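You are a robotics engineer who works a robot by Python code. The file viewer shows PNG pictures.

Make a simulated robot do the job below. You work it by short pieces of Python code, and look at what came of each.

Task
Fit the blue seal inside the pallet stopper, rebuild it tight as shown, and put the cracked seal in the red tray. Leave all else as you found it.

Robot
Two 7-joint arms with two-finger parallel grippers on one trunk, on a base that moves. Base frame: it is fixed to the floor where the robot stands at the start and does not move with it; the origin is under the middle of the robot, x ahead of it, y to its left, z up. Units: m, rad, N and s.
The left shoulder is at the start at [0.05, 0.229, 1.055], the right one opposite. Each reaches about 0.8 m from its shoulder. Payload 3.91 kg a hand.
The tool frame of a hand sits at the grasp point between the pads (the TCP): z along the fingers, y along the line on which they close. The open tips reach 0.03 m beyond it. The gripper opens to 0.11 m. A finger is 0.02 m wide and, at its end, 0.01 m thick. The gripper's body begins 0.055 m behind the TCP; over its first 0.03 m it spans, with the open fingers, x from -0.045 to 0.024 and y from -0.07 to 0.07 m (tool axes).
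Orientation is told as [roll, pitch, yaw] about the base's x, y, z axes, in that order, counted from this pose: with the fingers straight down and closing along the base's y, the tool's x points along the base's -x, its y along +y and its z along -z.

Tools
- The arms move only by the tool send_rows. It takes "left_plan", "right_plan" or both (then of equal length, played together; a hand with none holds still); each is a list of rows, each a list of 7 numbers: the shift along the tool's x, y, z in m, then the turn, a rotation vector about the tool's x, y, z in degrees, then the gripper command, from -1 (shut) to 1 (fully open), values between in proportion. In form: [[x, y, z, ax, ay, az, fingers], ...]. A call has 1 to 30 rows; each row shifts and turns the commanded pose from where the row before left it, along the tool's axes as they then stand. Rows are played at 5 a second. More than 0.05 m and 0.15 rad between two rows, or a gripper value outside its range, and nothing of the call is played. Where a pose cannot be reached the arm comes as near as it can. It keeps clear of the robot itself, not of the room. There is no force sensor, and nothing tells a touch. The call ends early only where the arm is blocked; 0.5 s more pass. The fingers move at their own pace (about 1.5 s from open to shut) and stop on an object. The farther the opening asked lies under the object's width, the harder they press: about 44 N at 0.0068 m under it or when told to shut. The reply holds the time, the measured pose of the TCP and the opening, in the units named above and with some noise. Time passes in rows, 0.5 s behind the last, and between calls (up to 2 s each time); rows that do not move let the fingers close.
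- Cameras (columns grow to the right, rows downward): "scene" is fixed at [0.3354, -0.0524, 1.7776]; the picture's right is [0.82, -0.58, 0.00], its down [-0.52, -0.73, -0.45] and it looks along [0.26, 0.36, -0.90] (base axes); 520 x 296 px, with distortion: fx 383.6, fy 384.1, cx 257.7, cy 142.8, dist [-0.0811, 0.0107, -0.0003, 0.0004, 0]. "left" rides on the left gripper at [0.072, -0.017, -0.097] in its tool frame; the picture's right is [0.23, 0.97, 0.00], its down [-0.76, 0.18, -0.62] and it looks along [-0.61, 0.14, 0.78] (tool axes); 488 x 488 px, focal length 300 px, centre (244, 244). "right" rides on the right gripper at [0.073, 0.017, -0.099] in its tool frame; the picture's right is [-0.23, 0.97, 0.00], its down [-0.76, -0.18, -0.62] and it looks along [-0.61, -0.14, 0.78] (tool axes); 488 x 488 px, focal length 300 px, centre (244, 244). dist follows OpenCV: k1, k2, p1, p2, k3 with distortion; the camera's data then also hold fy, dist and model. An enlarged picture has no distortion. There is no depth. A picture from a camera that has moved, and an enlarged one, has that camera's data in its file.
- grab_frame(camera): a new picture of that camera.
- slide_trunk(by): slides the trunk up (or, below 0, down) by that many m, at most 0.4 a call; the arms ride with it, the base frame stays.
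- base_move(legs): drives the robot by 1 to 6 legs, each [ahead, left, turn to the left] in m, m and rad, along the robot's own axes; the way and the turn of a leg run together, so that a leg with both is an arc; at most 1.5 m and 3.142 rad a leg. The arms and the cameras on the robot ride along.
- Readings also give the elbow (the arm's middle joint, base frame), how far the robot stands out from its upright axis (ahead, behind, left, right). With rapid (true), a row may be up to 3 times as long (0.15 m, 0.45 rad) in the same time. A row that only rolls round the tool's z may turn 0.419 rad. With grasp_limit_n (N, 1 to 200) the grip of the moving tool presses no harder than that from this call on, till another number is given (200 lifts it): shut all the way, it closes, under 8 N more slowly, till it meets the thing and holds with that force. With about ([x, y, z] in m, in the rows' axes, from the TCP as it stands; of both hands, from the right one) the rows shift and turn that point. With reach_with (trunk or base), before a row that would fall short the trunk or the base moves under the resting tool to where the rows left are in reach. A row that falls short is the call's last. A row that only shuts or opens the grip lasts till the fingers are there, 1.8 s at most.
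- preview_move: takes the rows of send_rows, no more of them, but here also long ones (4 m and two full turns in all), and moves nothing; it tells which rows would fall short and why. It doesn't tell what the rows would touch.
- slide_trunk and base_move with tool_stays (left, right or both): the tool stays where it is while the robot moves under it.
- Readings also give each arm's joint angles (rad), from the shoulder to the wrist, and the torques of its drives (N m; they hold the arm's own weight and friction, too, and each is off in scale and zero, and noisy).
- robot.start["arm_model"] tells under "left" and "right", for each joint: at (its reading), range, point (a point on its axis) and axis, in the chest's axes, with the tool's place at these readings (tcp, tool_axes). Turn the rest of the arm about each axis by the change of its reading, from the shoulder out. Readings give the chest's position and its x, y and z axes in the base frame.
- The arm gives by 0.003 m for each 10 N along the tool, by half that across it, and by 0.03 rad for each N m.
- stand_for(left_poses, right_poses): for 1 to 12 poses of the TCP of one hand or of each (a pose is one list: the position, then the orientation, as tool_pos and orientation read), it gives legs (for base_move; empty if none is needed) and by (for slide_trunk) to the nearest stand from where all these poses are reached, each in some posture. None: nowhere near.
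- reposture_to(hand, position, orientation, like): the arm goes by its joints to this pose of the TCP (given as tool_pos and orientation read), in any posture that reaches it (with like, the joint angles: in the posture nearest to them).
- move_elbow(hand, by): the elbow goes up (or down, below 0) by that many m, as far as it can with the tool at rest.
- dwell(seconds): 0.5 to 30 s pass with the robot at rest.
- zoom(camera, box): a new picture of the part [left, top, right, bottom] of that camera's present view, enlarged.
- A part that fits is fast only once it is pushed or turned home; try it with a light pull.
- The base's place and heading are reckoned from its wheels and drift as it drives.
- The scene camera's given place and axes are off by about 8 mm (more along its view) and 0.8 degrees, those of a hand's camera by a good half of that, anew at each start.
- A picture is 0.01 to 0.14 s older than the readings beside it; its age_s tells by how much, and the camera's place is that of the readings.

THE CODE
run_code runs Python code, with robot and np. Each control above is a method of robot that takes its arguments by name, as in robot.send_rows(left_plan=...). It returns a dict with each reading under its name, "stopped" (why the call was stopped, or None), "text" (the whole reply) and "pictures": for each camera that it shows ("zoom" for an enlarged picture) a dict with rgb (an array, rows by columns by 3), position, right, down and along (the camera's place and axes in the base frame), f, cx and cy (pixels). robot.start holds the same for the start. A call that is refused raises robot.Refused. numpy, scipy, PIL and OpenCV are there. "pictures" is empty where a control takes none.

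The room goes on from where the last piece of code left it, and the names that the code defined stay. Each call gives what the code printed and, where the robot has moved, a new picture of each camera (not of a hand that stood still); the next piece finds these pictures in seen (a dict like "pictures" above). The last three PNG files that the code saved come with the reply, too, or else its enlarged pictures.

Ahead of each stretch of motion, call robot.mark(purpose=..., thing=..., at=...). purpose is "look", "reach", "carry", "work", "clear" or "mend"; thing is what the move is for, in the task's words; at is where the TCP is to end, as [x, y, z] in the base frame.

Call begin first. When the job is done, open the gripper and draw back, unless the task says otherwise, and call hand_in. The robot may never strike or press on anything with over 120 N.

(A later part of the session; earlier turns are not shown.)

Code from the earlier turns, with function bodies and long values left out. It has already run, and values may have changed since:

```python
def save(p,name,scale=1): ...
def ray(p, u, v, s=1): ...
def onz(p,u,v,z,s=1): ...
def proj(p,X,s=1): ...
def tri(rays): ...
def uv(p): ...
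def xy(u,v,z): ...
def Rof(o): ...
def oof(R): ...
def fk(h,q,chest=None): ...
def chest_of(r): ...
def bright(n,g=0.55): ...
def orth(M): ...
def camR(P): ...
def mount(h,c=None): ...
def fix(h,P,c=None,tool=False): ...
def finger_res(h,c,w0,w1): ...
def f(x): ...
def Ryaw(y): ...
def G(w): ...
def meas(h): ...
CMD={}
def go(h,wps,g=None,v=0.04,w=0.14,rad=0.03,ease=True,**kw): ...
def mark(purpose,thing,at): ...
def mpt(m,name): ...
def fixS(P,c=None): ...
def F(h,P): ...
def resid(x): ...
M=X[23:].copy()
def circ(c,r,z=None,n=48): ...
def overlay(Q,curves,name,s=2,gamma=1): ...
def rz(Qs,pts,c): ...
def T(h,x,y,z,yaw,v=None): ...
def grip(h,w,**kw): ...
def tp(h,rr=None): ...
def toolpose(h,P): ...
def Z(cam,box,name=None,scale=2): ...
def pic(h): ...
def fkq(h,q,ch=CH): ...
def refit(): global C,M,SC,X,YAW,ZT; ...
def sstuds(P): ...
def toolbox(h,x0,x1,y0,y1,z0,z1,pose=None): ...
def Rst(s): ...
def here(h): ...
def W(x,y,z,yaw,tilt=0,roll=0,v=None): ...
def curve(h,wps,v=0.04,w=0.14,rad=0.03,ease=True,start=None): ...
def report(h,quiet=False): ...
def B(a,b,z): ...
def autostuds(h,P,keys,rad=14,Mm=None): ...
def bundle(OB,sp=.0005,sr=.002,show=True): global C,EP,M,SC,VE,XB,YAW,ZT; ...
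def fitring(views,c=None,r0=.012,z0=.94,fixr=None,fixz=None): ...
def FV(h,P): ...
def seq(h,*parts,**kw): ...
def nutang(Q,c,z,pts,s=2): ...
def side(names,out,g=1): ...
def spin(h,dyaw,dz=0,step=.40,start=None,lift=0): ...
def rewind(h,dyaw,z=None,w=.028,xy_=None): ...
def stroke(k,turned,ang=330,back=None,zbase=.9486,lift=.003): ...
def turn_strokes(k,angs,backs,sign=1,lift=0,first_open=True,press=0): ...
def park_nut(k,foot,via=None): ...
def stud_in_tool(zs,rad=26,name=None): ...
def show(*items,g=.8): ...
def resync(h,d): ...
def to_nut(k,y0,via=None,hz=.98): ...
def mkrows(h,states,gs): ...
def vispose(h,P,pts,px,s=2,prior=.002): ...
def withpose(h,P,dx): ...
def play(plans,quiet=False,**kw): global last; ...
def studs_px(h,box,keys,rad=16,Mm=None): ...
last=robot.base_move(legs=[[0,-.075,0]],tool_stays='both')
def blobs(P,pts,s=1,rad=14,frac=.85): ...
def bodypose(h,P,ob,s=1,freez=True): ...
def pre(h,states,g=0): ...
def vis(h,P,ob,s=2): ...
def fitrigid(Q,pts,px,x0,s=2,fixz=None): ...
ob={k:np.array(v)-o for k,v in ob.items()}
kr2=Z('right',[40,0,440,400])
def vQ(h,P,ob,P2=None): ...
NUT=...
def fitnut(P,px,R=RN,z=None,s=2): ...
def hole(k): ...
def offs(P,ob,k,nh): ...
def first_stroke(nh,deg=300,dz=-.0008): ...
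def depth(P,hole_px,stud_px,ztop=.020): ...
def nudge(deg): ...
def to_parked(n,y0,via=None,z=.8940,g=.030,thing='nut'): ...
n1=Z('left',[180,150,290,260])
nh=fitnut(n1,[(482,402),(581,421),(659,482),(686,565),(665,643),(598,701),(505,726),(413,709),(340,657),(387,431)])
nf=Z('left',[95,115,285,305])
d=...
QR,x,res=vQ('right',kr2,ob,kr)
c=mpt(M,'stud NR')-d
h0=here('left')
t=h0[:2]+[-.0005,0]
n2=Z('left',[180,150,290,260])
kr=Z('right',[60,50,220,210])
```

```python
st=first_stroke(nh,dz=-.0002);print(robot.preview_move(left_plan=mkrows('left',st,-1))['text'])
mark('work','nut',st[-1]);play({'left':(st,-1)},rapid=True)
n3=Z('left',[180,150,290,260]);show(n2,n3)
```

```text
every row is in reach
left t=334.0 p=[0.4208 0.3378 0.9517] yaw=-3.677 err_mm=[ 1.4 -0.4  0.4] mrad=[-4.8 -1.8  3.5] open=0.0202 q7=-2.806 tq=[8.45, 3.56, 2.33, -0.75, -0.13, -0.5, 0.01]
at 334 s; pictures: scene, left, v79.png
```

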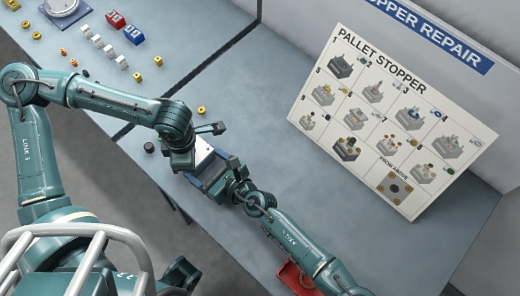

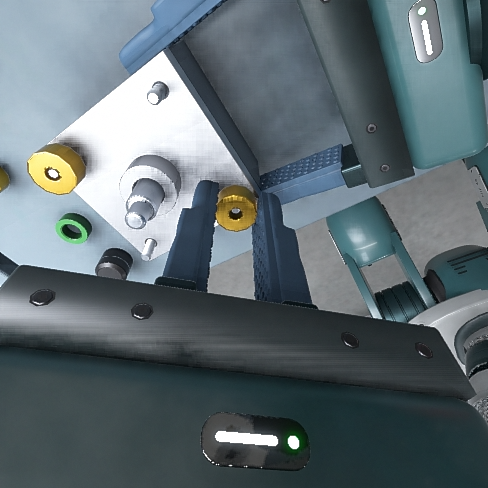

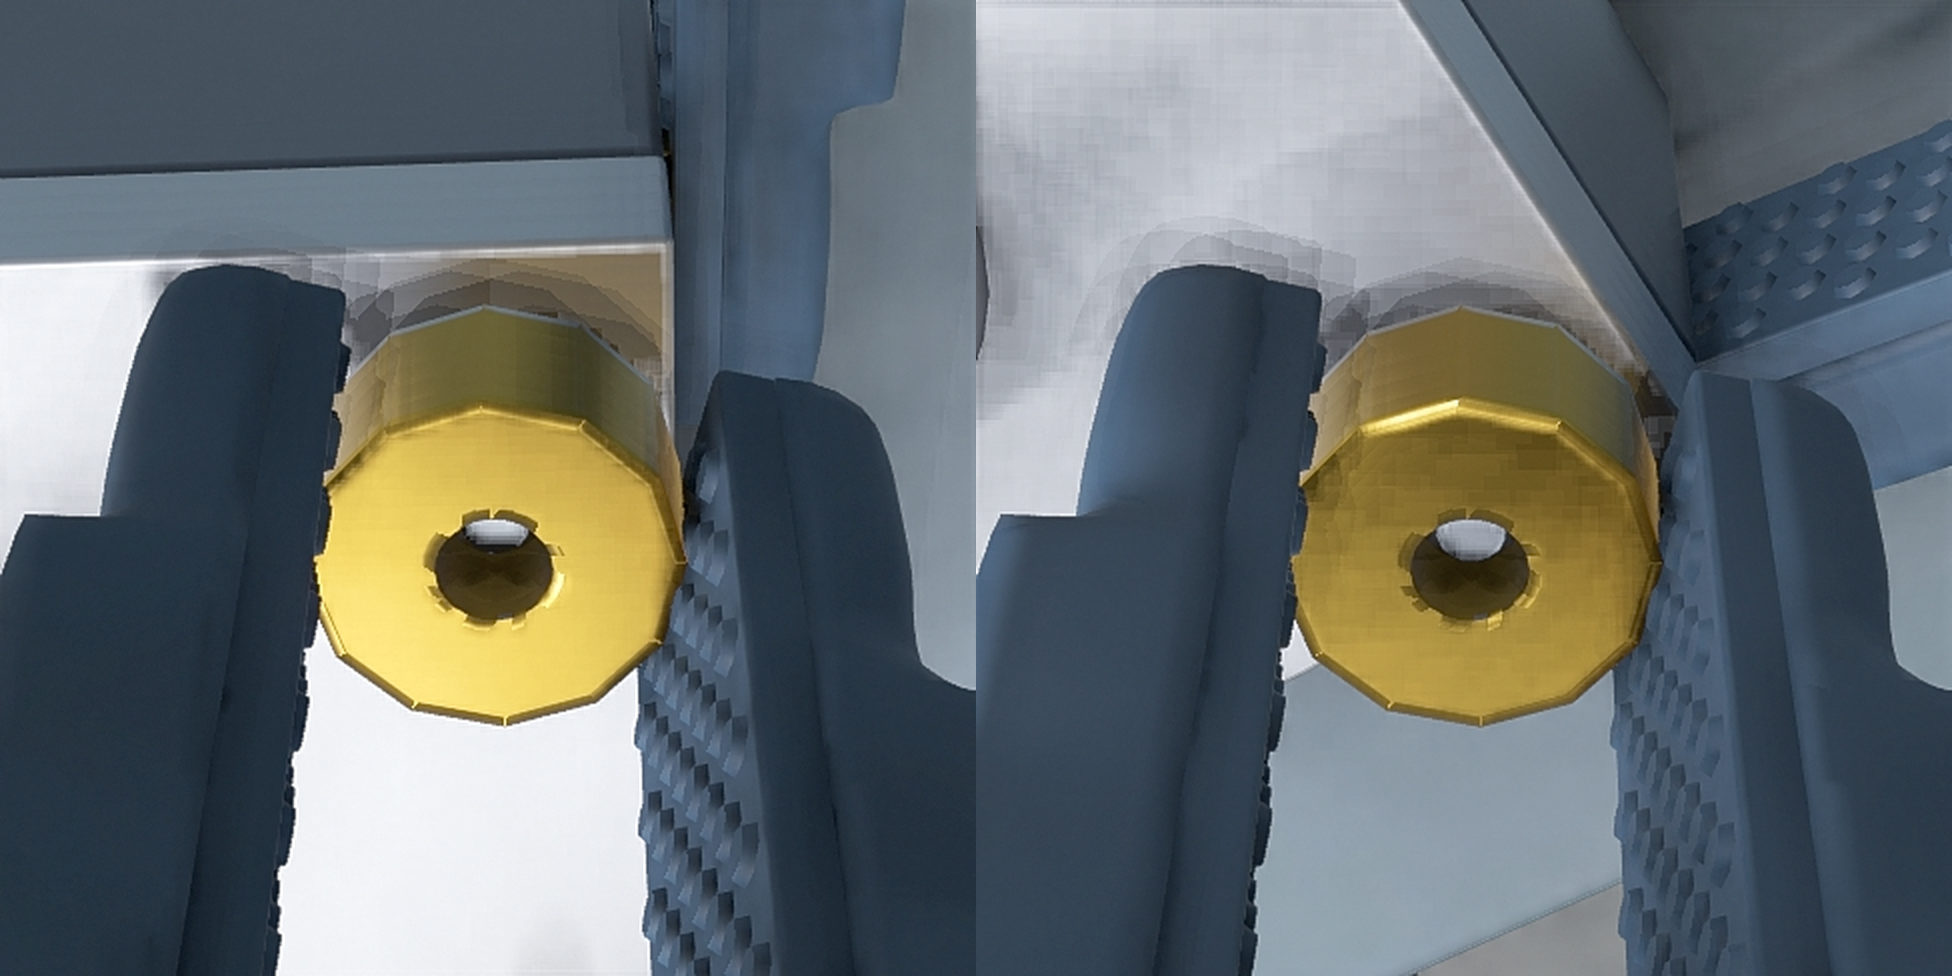

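```python
def stroke(a,b=300,up=0,quiet=False,tail=0):
    s0=here('left');rw=spin('left',np.radians(b),up,step=.44,start=s0);s1=rw[-1]
    st=spin('left',-np.radians(a),-a/360*.001,step=.44,start=s1)
    seq('left',([s0],G(.028)),(rw+[rw[-1]],G(.028)),([s1],-1),(st,-1),rapid=True,quiet=True)
    e=CMD['left']['err'];print('t',last['time_s'],'open',last['left_opening'],'z',round(tp('left')[0][2],4),'err',(e*1e3).round(1),'tq',last['left_joint torques'],'q7',last['left_joint angles'][6])
stroke(300,up=.0006);stroke(300);stroke(300)
n3=Z('left',[180,150,290,260])
stroke(240)
for i in range(4):
    tq,e=nudge(15)
    if abs(tq)>.28: break
n4=Z('left',[180,150,290,260]);show(n3,n4)
```

```text
t 340.6 open 0.0202 z 0.9508 err [ 0.9  0.5 -0.2  3.   2.7 -1.7] tq [10.62, 4.11, 4.26, -1.61, -0.15, 0.66, 0.04] q7 -2.808
t 347.2 open 0.0202 z 0.9503 err [ 0.6 -0.3  0.1  0.9  2.4 -3.5] tq [10.87, 3.95, 3.58, -1.13, -0.07, -0.05, 0.03] q7 -2.808
t 354.0 open 0.0202 z 0.9509 err [ 0.8 -0.3  1.5  2.3  3.4 -3.7] tq [10.98, 3.72, 3.37, -1.3, 0.02, -0.05, 0.01] q7 -2.81
t 360.2 open 0.0202 z 0.9477 err [ 0.7 -0.3 -1.  -2.1  0.5 -4.5] tq [10.48, 4.47, 3.74, -1.54, -0.31, 0.08, 0.01] q7 -1.768
yaw -2.892 tq7 -0.12 yawerr 7.2 open 0.0202 t 361.0
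yaw -3.153 tq7 -0.29 yawerr 11.9 open 0.0202 t 361.8
at 362 s; pictures: scene, left, v80.png
```

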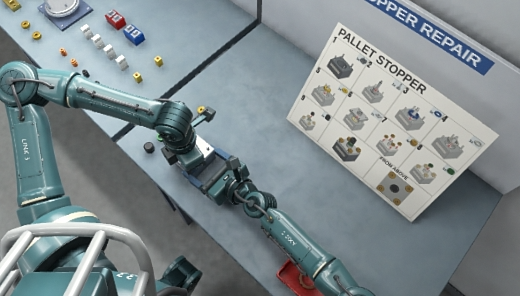

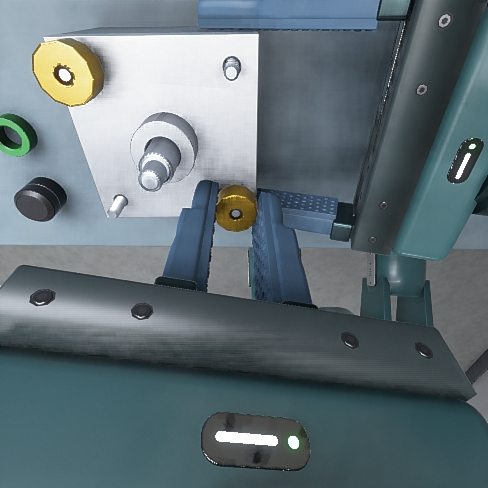

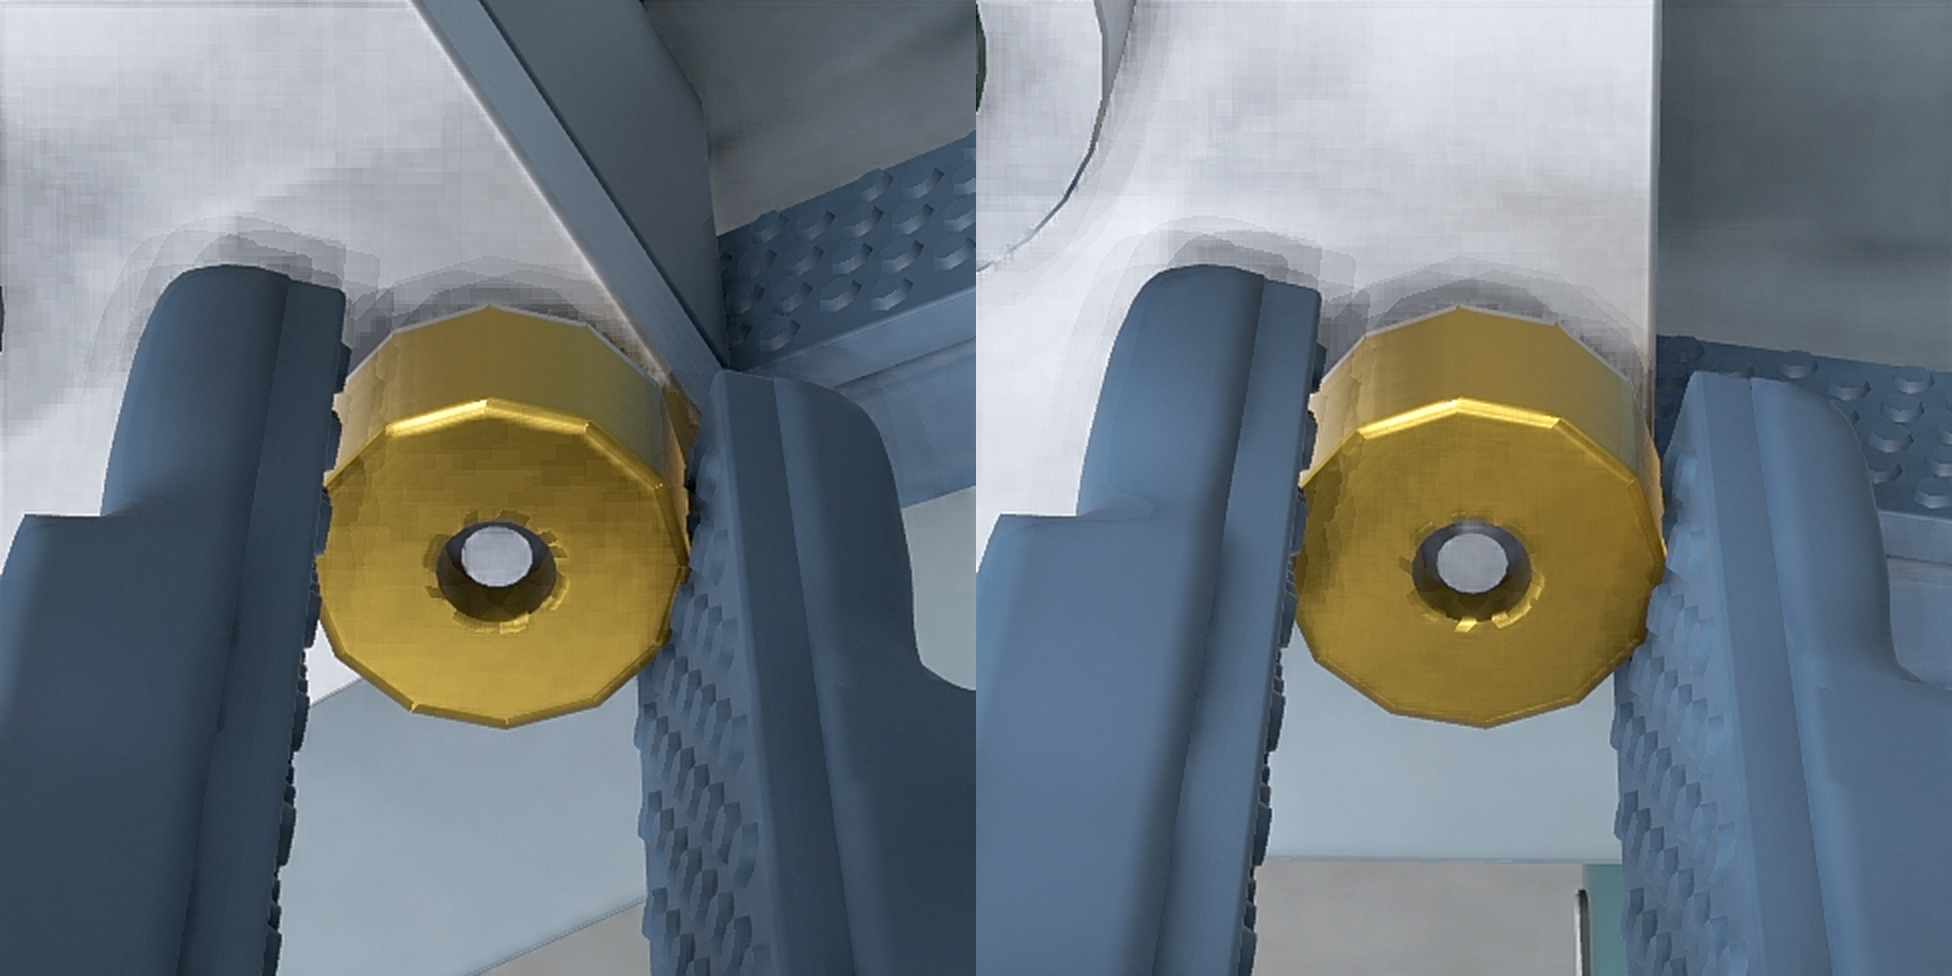

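```python
tq,e=nudge(20)
n5=Z('left',[180,150,290,260]);show(n4,n5)
```

```text
yaw -3.502 tq7 -0.22 yawerr 5.9 open 0.0208 t 362.9
at 363 s; pictures: scene, left, v81.png
```

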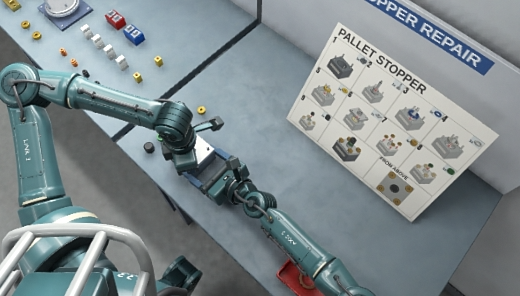

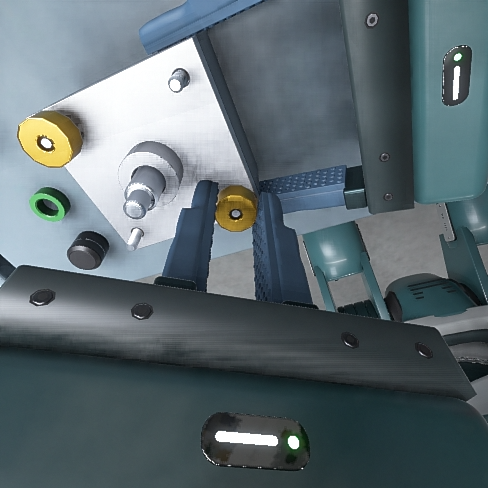

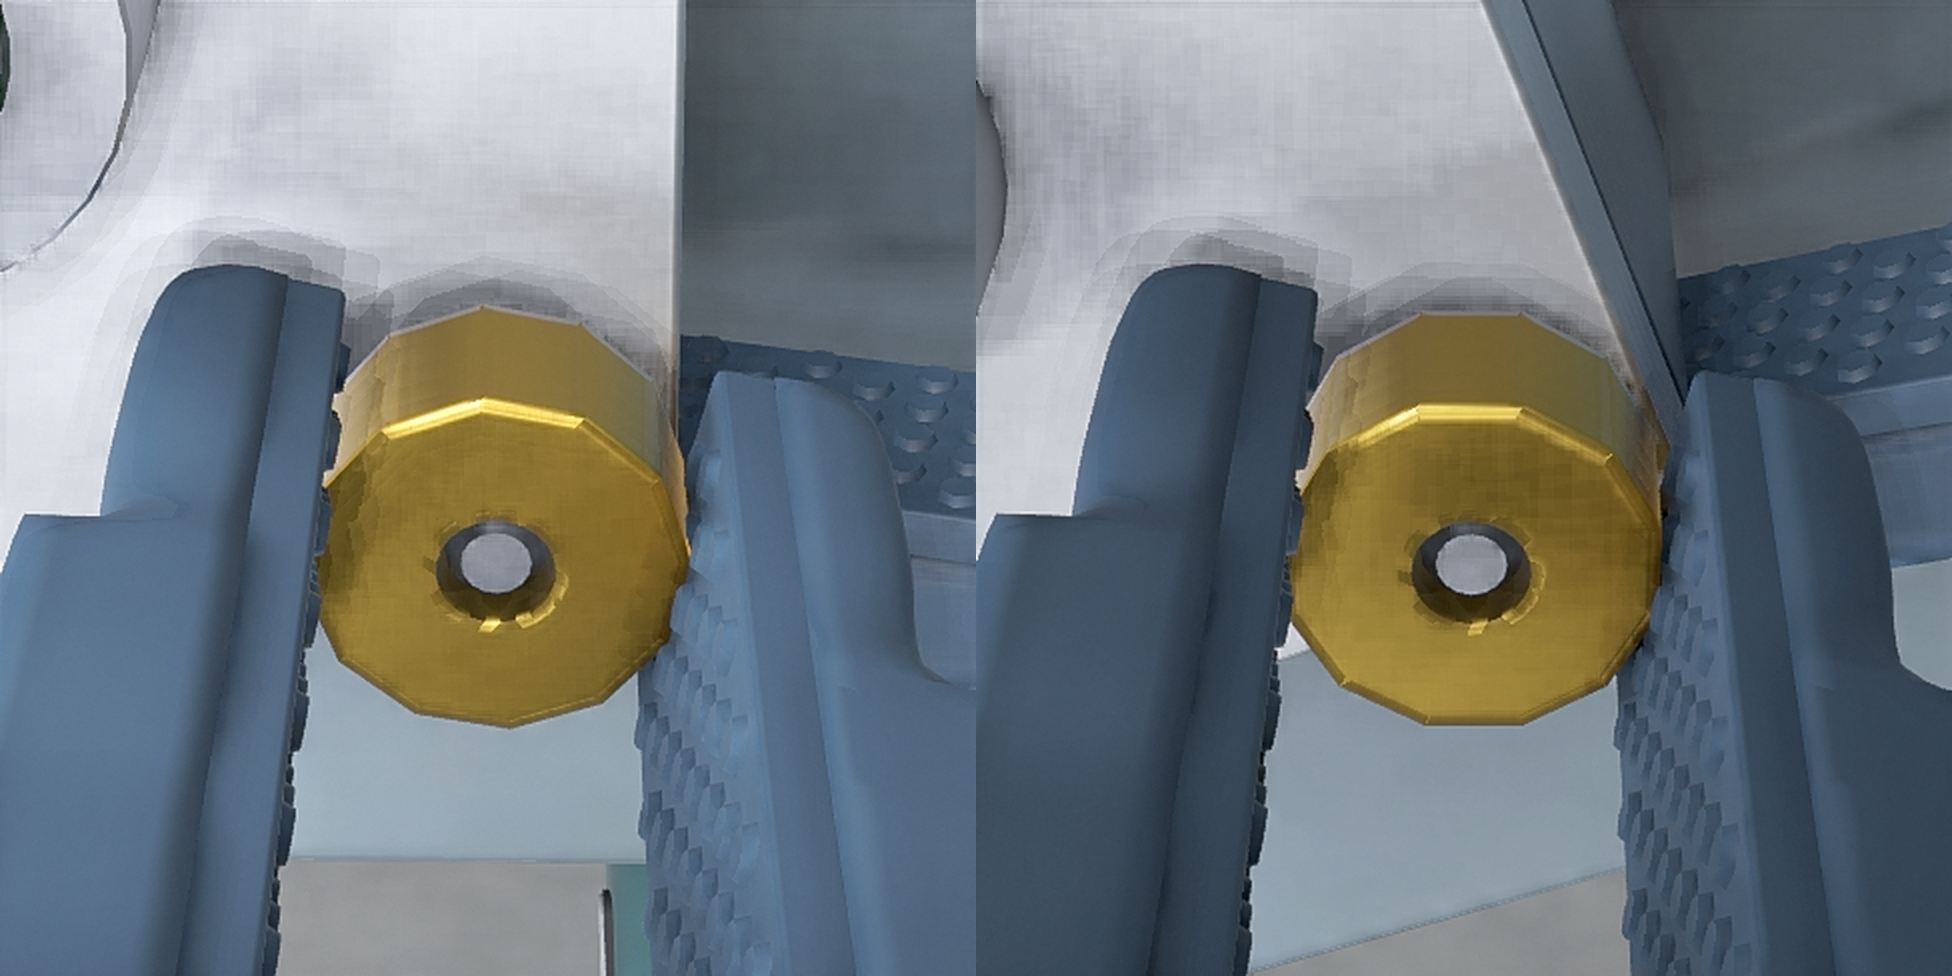

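```python
def to_parked(n,y0,via=None,z=.8940,g=.030,thing='nut',z1=.970,f1=.08,f2=.5):
    h0=here('left');dy=y0-h0[3]
    wp=[W(*h0[:2],.966,h0[3]+dy*.04,v=.014)]
    if z1>.97: wp+=[W(*h0[:2],z1,h0[3]+dy*f1,v=.025)]
    if via is not None: wp+=[W(*via,h0[3]+dy*f2,v=.03)]
    wp+=[W(*n,.965,h0[3]+dy*.92,v=.03),W(*n,.915,y0,v=.03),W(*n,z,y0,v=.012)]
    st=curve('left',wp,rad=.010,w=.41);print(np.array(st)[:,:4].round(3).tolist());print(robot.preview_move(left_plan=mkrows('left',st,0))['text'])
    mark('clear','nut',[*h0[:2],z1]);grip('left',.030,quiet=True)
    mark('reach',thing,[*n,z]);play({'left':(st,G(g))},rapid=True)
to_parked(NUT['FR']+[0,.0006],1.559,via=B(.04,.025,1.003),z1=1.0,f1=.17,f2=.55)
n1=Z('left',[180,150,290,260]);show(n1)
```

```text
[[0.419, 0.338, 0.955, -3.425], [0.419, 0.338, 0.973, -3.171], [0.42, 0.338, 0.993, -2.781], [0.427, 0.347, 1.0, -2.391], [0.438, 0.362, 1.001, -2.001], [0.449, 0.376, 1.002, -1.611], [0.46, 0.391, 1.002, -1.221], [0.471, 0.405, 1.003, -0.831], [0.484, 0.421, 0.997, -0.441], [0.496, 0.437, 0.989, -0.051], [0.508, 0.453, 0.982, 0.339], [0.521, 0.468, 0.974, 0.729], [0.533, 0.484, 0.964, 1.118], [0.535, 0.486, 0.936, 1.386], [0.535, 0.486, 0.912, 1.549], [0.535, 0.486, 0.9, 1.559], [0.535, 0.486, 0.894, 1.559]]
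every row is in reach
left t=367.5 p=[0.5354 0.4863 0.8929] yaw=1.559 err_mm=[ 0.8  0.4 -1.1] mrad=[-1.2 -0.5 -2.3] open=0.0296 q7=1.724 tq=[14.95, 4.91, 3.2, -1.93, -0.06, 0.03, 0.05]
at 368 s; pictures: scene, left, v82.png
```

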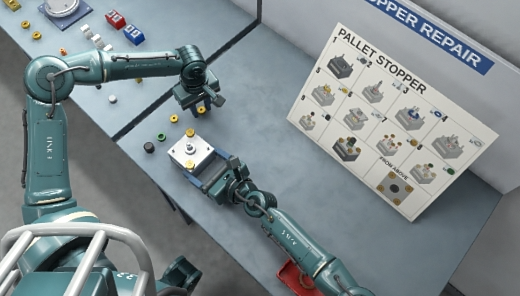

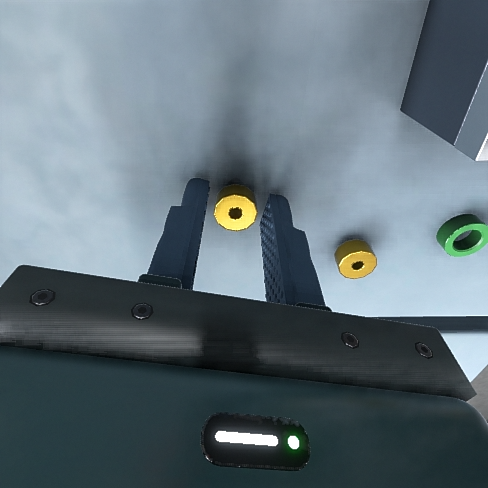

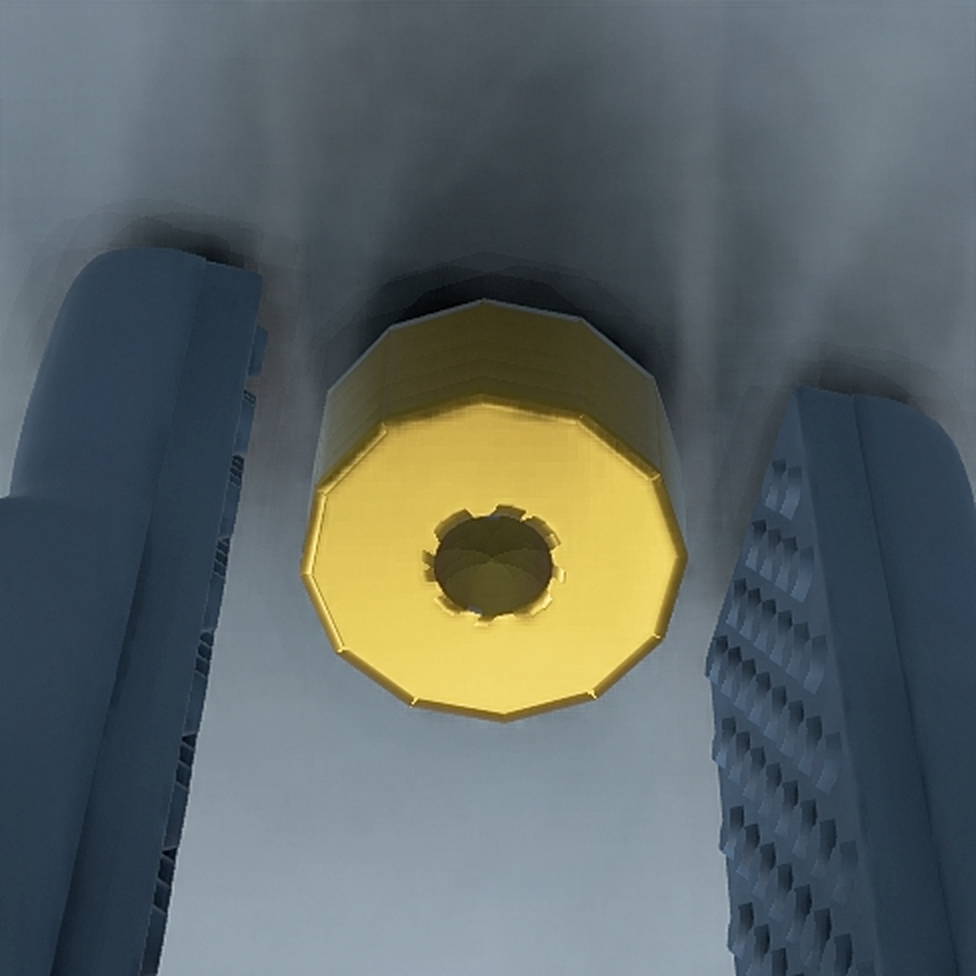

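```python
grip('left',0)
n1=Z('left',[180,150,290,260])
s1=here('left');sd=mpt(M,'stud FR');y0=2.083
wp=[W(*s1[:2],.935,s1[3],v=.028),W(*B(.075,.028,.977),s1[3]+.28,v=.04),W(*sd[:2],.977,y0,v=.03),W(*sd[:2],.9685,y0,v=.008)]
st=curve('left',wp,rad=.015);print(np.array(st)[:,:4].round(4).tolist());print(robot.preview_move(left_plan=mkrows('left',st,-1))['text'])
mark('carry','nut',[*sd[:2],.953]);play({'left':(st,-1)})
nf=Z('left',[190,120,380,310]);kr=Z('right',[200,0,360,160]);show(n1,nf);show(kr)
```

```text
left t=368.5 p=[0.5354 0.4863 0.8929] yaw=1.559 err_mm=[ 0.8  0.4 -1.1] mrad=[-1.2 -0.5 -3.3] open=0.0203 q7=1.723 tq=[15.16, 6.23, 3.15, -2.17, 0.04, -0.03, 0.07]
[[0.5346, 0.4859, 0.9074, 1.559], [0.5328, 0.4817, 0.9352, 1.5773], [0.521, 0.453, 0.9563, 1.7008], [0.5086, 0.4228, 0.9743, 1.829], [0.4972, 0.3955, 0.977, 1.9302], [0.4862, 0.3691, 0.977, 2.0253], [0.4794, 0.353, 0.9723, 2.083], [0.4794, 0.353, 0.9685, 2.083]]
every row is in reach
left t=370.4 p=[0.4815 0.3527 0.9669] yaw=2.083 err_mm=[ 2.  -0.4 -1.6] mrad=[ 4.4  1.8 -0.2] open=0.0203 q7=2.7 tq=[12.36, 3.7, 3.36, -2.38, -0.04, 0.04, -0.01]
at 370 s; pictures: scene, left, v83.png, v84.png
```

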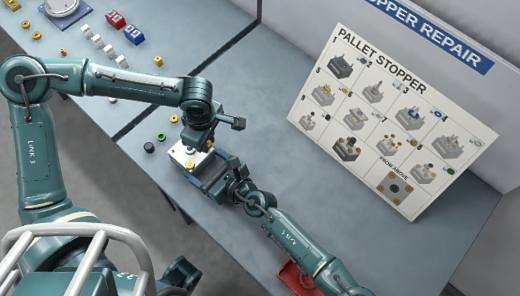

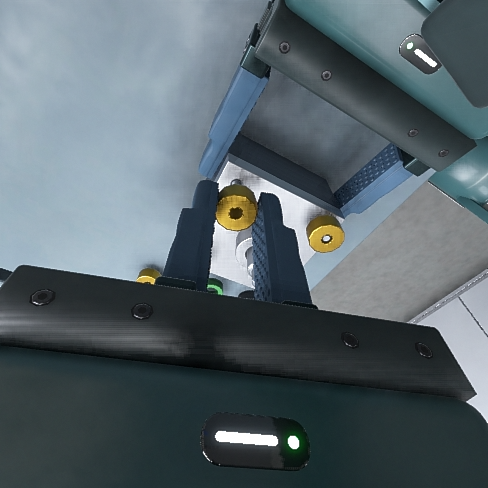

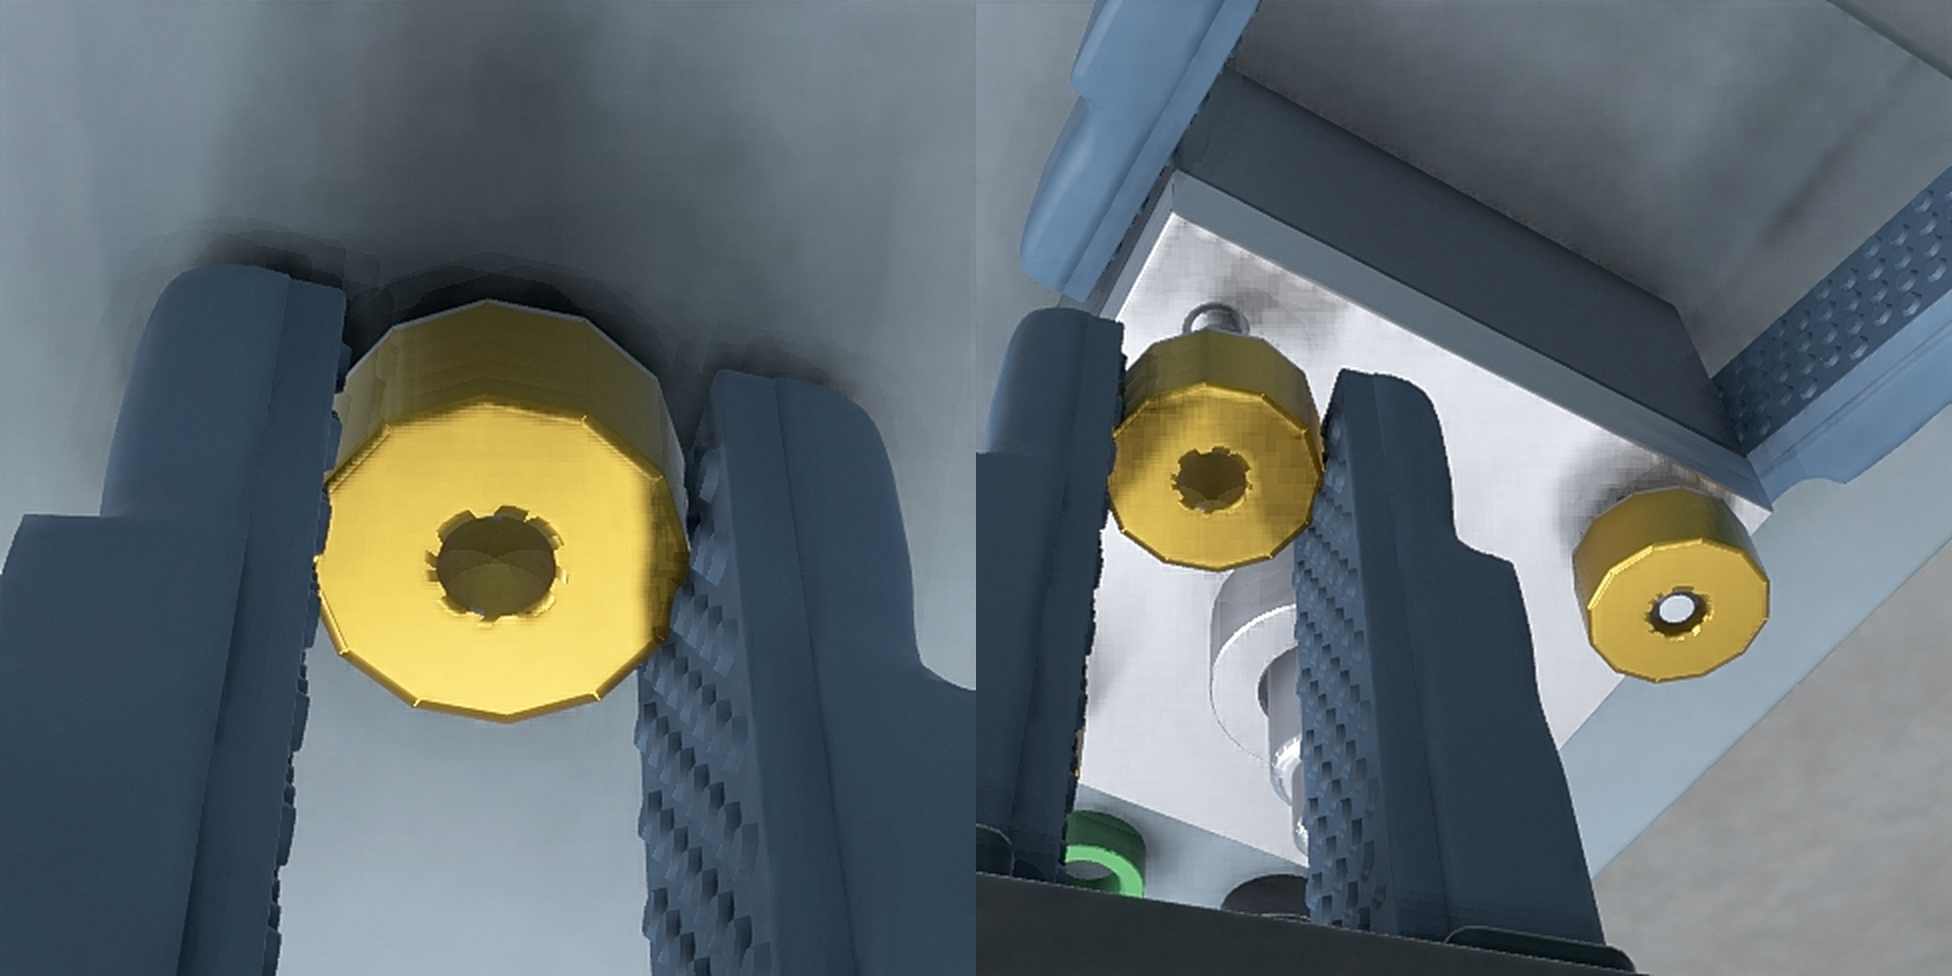

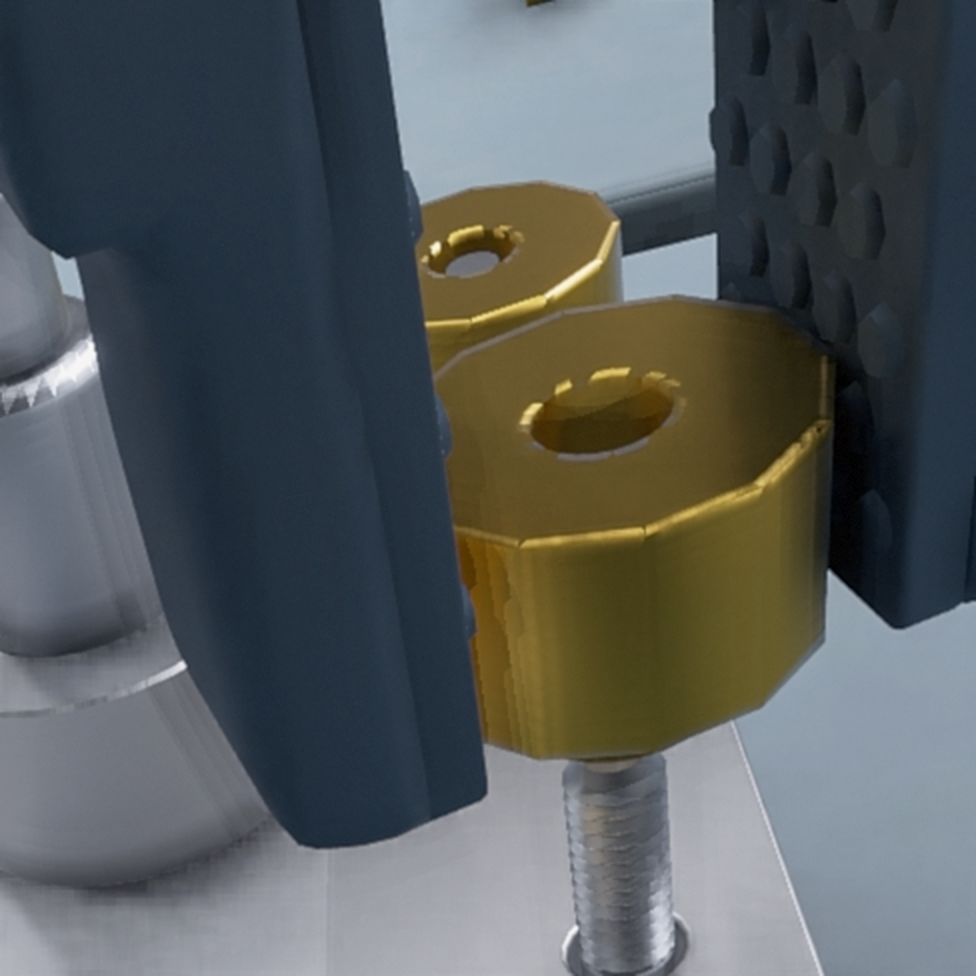

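```python
nh=fitnut(n1,[(486,396),(585,415),(662,478),(690,561),(668,639),(600,698),(509,722),(416,706),(342,654),(388,426)])
d=offs(nf,{'stud NR':(700,608),'cover FR':(196,212),'cover NR':(797,512),'btop FR':(200,168),'btop NR':(772,456),'base NR':(700,305),hole('FR'):(241,328)},'FR',nh)
QR,x,res=vQ('right',kr2,ob,kr)
c=mpt(M,'stud FR')-d
overlay(QR,[circ(c+[0,0,.004],.0105),[mpt(M,'stud FR')],circ(c+[0,0,.015],.0105),circ(c+[0,0,.015],.0032,n=16),circ(hole('FR'),.0036,n=16),[mpt(M,'stud FL')]],'o3.png')
```

```text
nut in hand mm [ 0.32  0.08 19.32] ang 14.2 rms 1.0
pose corr [-1.4 -0.5  1.   0.7 -0.1 -1.1] res [ 0.5  0.3  0.6 -0.4  0.  -1.2  0.5 -1.2 -0.5  0.  -0.1  0.7 -1.1  2. ]
tcp [0.48   0.3522 0.9679] cmd [0.4794 0.353  0.9685] foot [0.48   0.3521 0.9336] stud-foot mm [-0.6   0.98 -3.87]
at 370 s; pictures: o3.png
```

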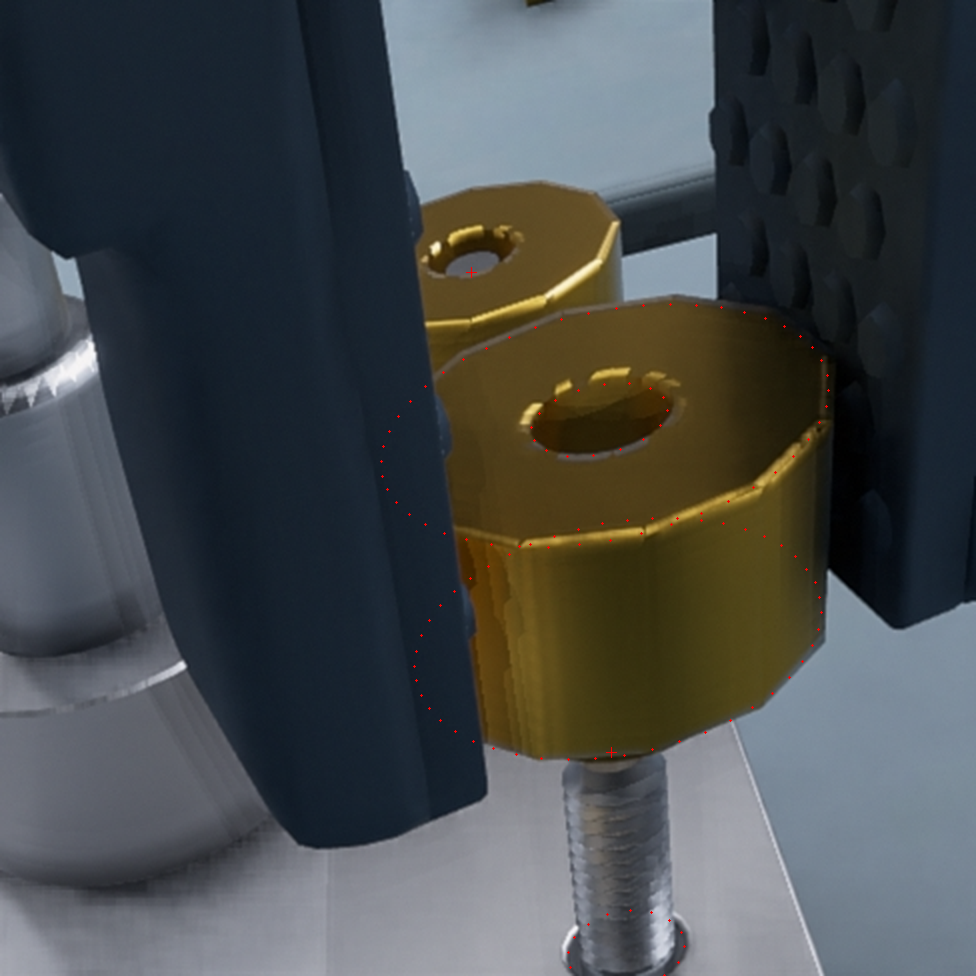

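```python
h0=here('left');t=h0[:2]+[-.0005,.0008]
go('left',[W(*t,.9660,h0[3],v=.003),W(*t,.9532,h0[3],v=.004)],rad=.0005)
n2=Z('left',[180,150,290,260]);kr=Z('right',[200,20,360,180]);show(n2,kr)
```

```text
left t=372.0 p=[0.4813 0.3534 0.9535] yaw=2.083 err_mm=[ 2.4 -0.5  0.3] mrad=[ 4.7  1.8 -1.7] open=0.0203 q7=2.707 tq=[11.85, 4.88, 3.85, -2.51, 0.02, 0.61, -0.01]
at 372 s; pictures: scene, left, v85.png
```

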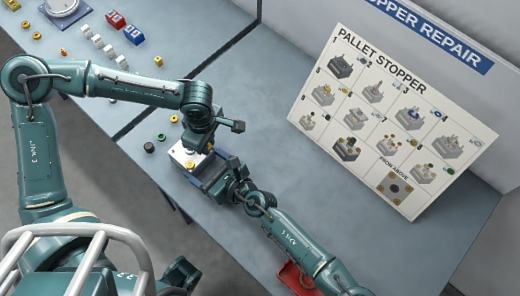

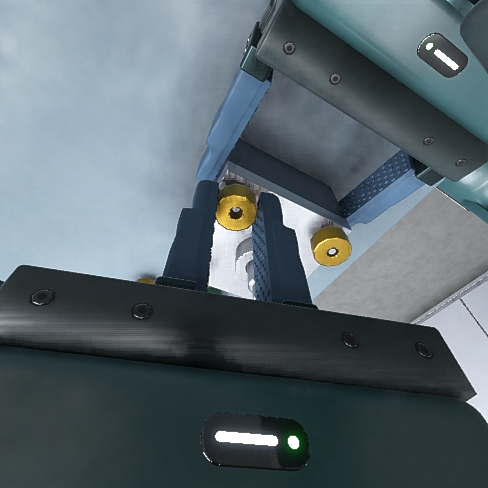

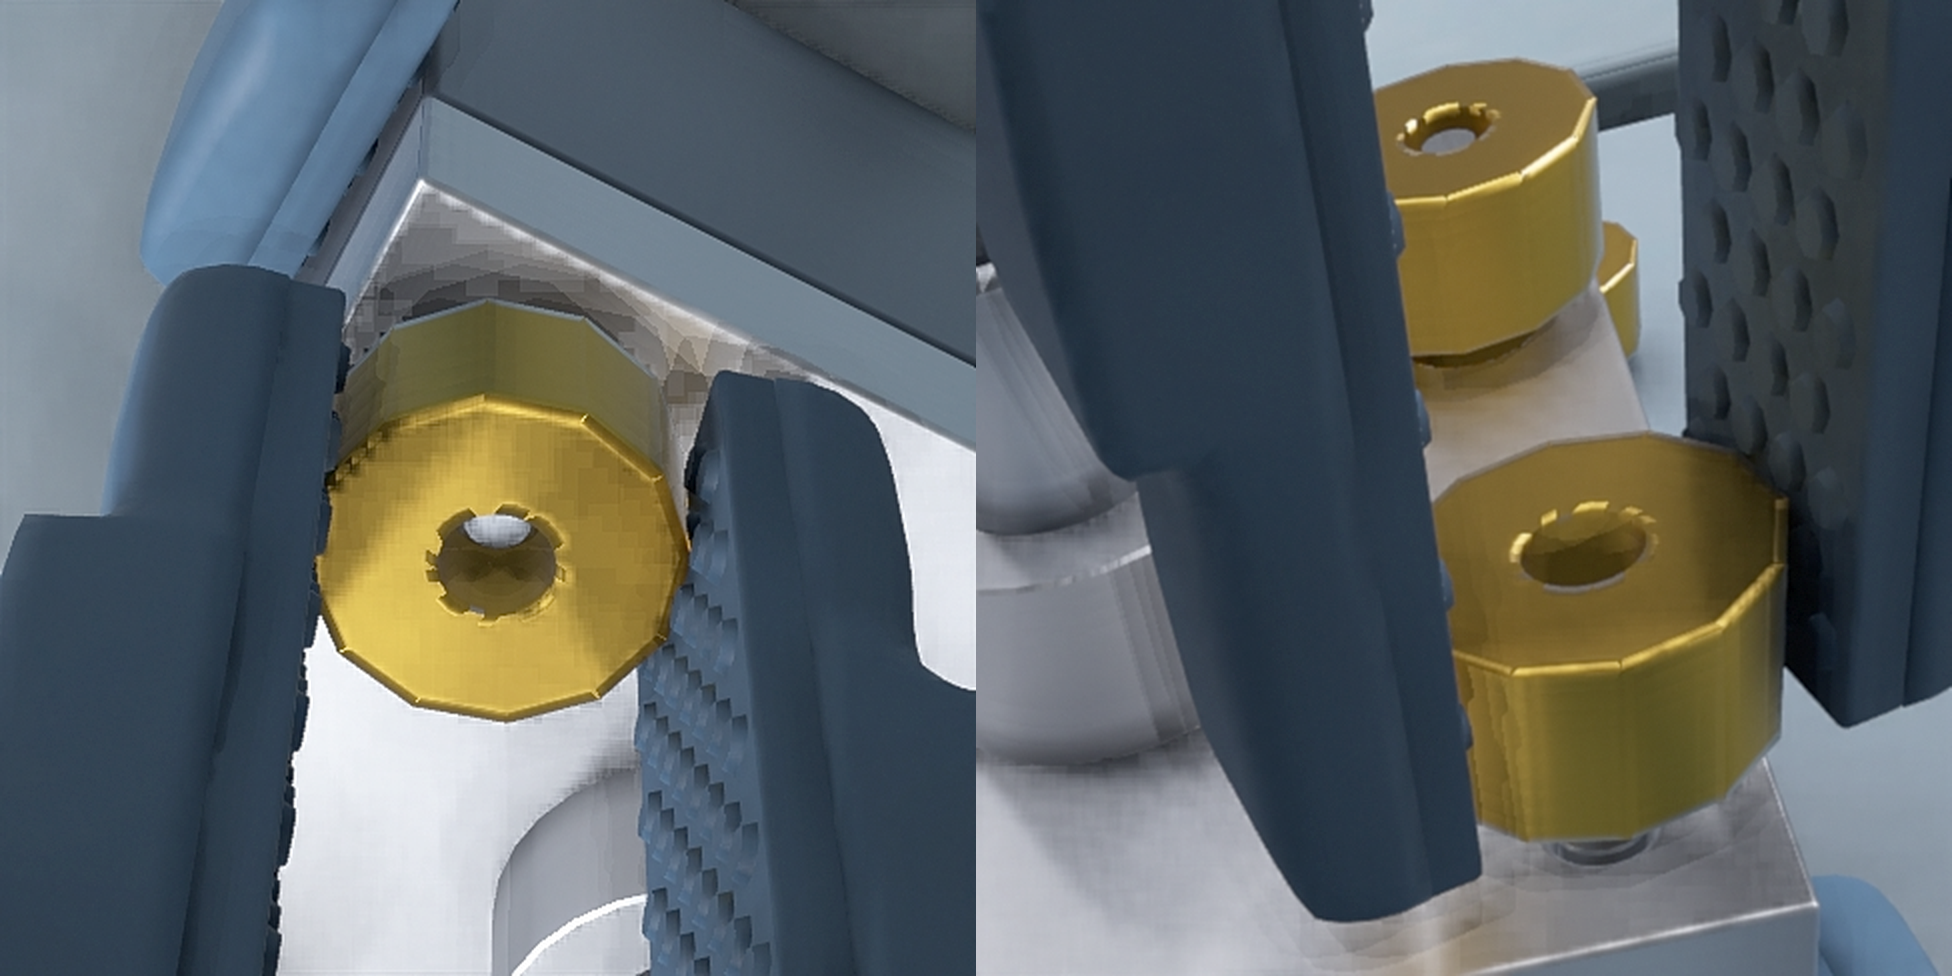

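```python
def last_stroke(total=288):
    s0=here('left');rw=spin('left',np.radians(300),0,step=.44,start=s0);s1=rw[-1]
    steps=np.array([.2]+[.42]*8+[.38,.3,.24,.18,.14,.12,.1]);steps*=np.radians(total)/steps.sum();f=np.cumsum(steps)
    st=[s1+np.array([0,0,-a/(2*np.pi)*.001,-a,0,0]) for a in f]
    seq('left',([s0],G(.028)),(rw+[rw[-1]],G(.028)),([s1],-1),rapid=True,quiet=True)
    play({'left':(st,-1)},rapid=True,quiet=True)
    e=CMD['left']['err'];print('last t',last['time_s'],'open',last['left_opening'],'err',(e*1e3).round(1),'tq',last['left_joint torques'],'q7',last['left_joint angles'][6])
st=first_stroke(nh,dz=-.0007);print(robot.preview_move(left_plan=mkrows('left',st,-1))['text'])
mark('work','nut',st[-1]);play({'left':(st,-1)},rapid=True)
n3=Z('left',[180,150,290,260])
stroke(300);stroke(300);stroke(300)
n4=Z('left',[180,150,290,260])
last_stroke(288)
n5=Z('left',[180,150,290,260]);show(n3,n4);show(n5)
```

```text
every row is in reach
left t=375.0 p=[0.4801 0.3532 0.954 ] yaw=-3.153 err_mm=[ 1.1 -0.3  1.5] mrad=[0.5 4.2 0.6] open=0.0203 q7=-2.435 tq=[12.52, 3.57, 4.01, -1.7, 0.02, 0.0, -0.02]
t 382.0 open 0.0203 z 0.9528 err [ 1.  -0.2  1.2 -1.6 -1.  -3. ] tq [12.38, 3.03, 3.85, -1.22, 0.07, -0.21, -0.04] q7 -2.44
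t 389.0 open 0.0203 z 0.9504 err [ 1.3 -0.3 -0.4  0.7  3.5 -0. ] tq [14.3, 4.34, 4.55, -1.99, -0.18, 0.04, 0.06] q7 -2.436
t 395.9 open 0.0203 z 0.9491 err [ 0.3 -0.5 -0.9 -0.2  5.4 -2.5] tq [13.78, 3.88, 4.51, -1.94, -0.15, -0.04, 0.02] q7 -2.438
last t 403.8 open 0.0205 err [ 0.4 -0.3 -0.1  0.4  0.8  5.6] tq [10.94, 3.44, 3.59, -0.7, -0.2, -0.12, -0.27] q7 -2.211
at 404 s; pictures: scene, left, v86.png, v87.png
```

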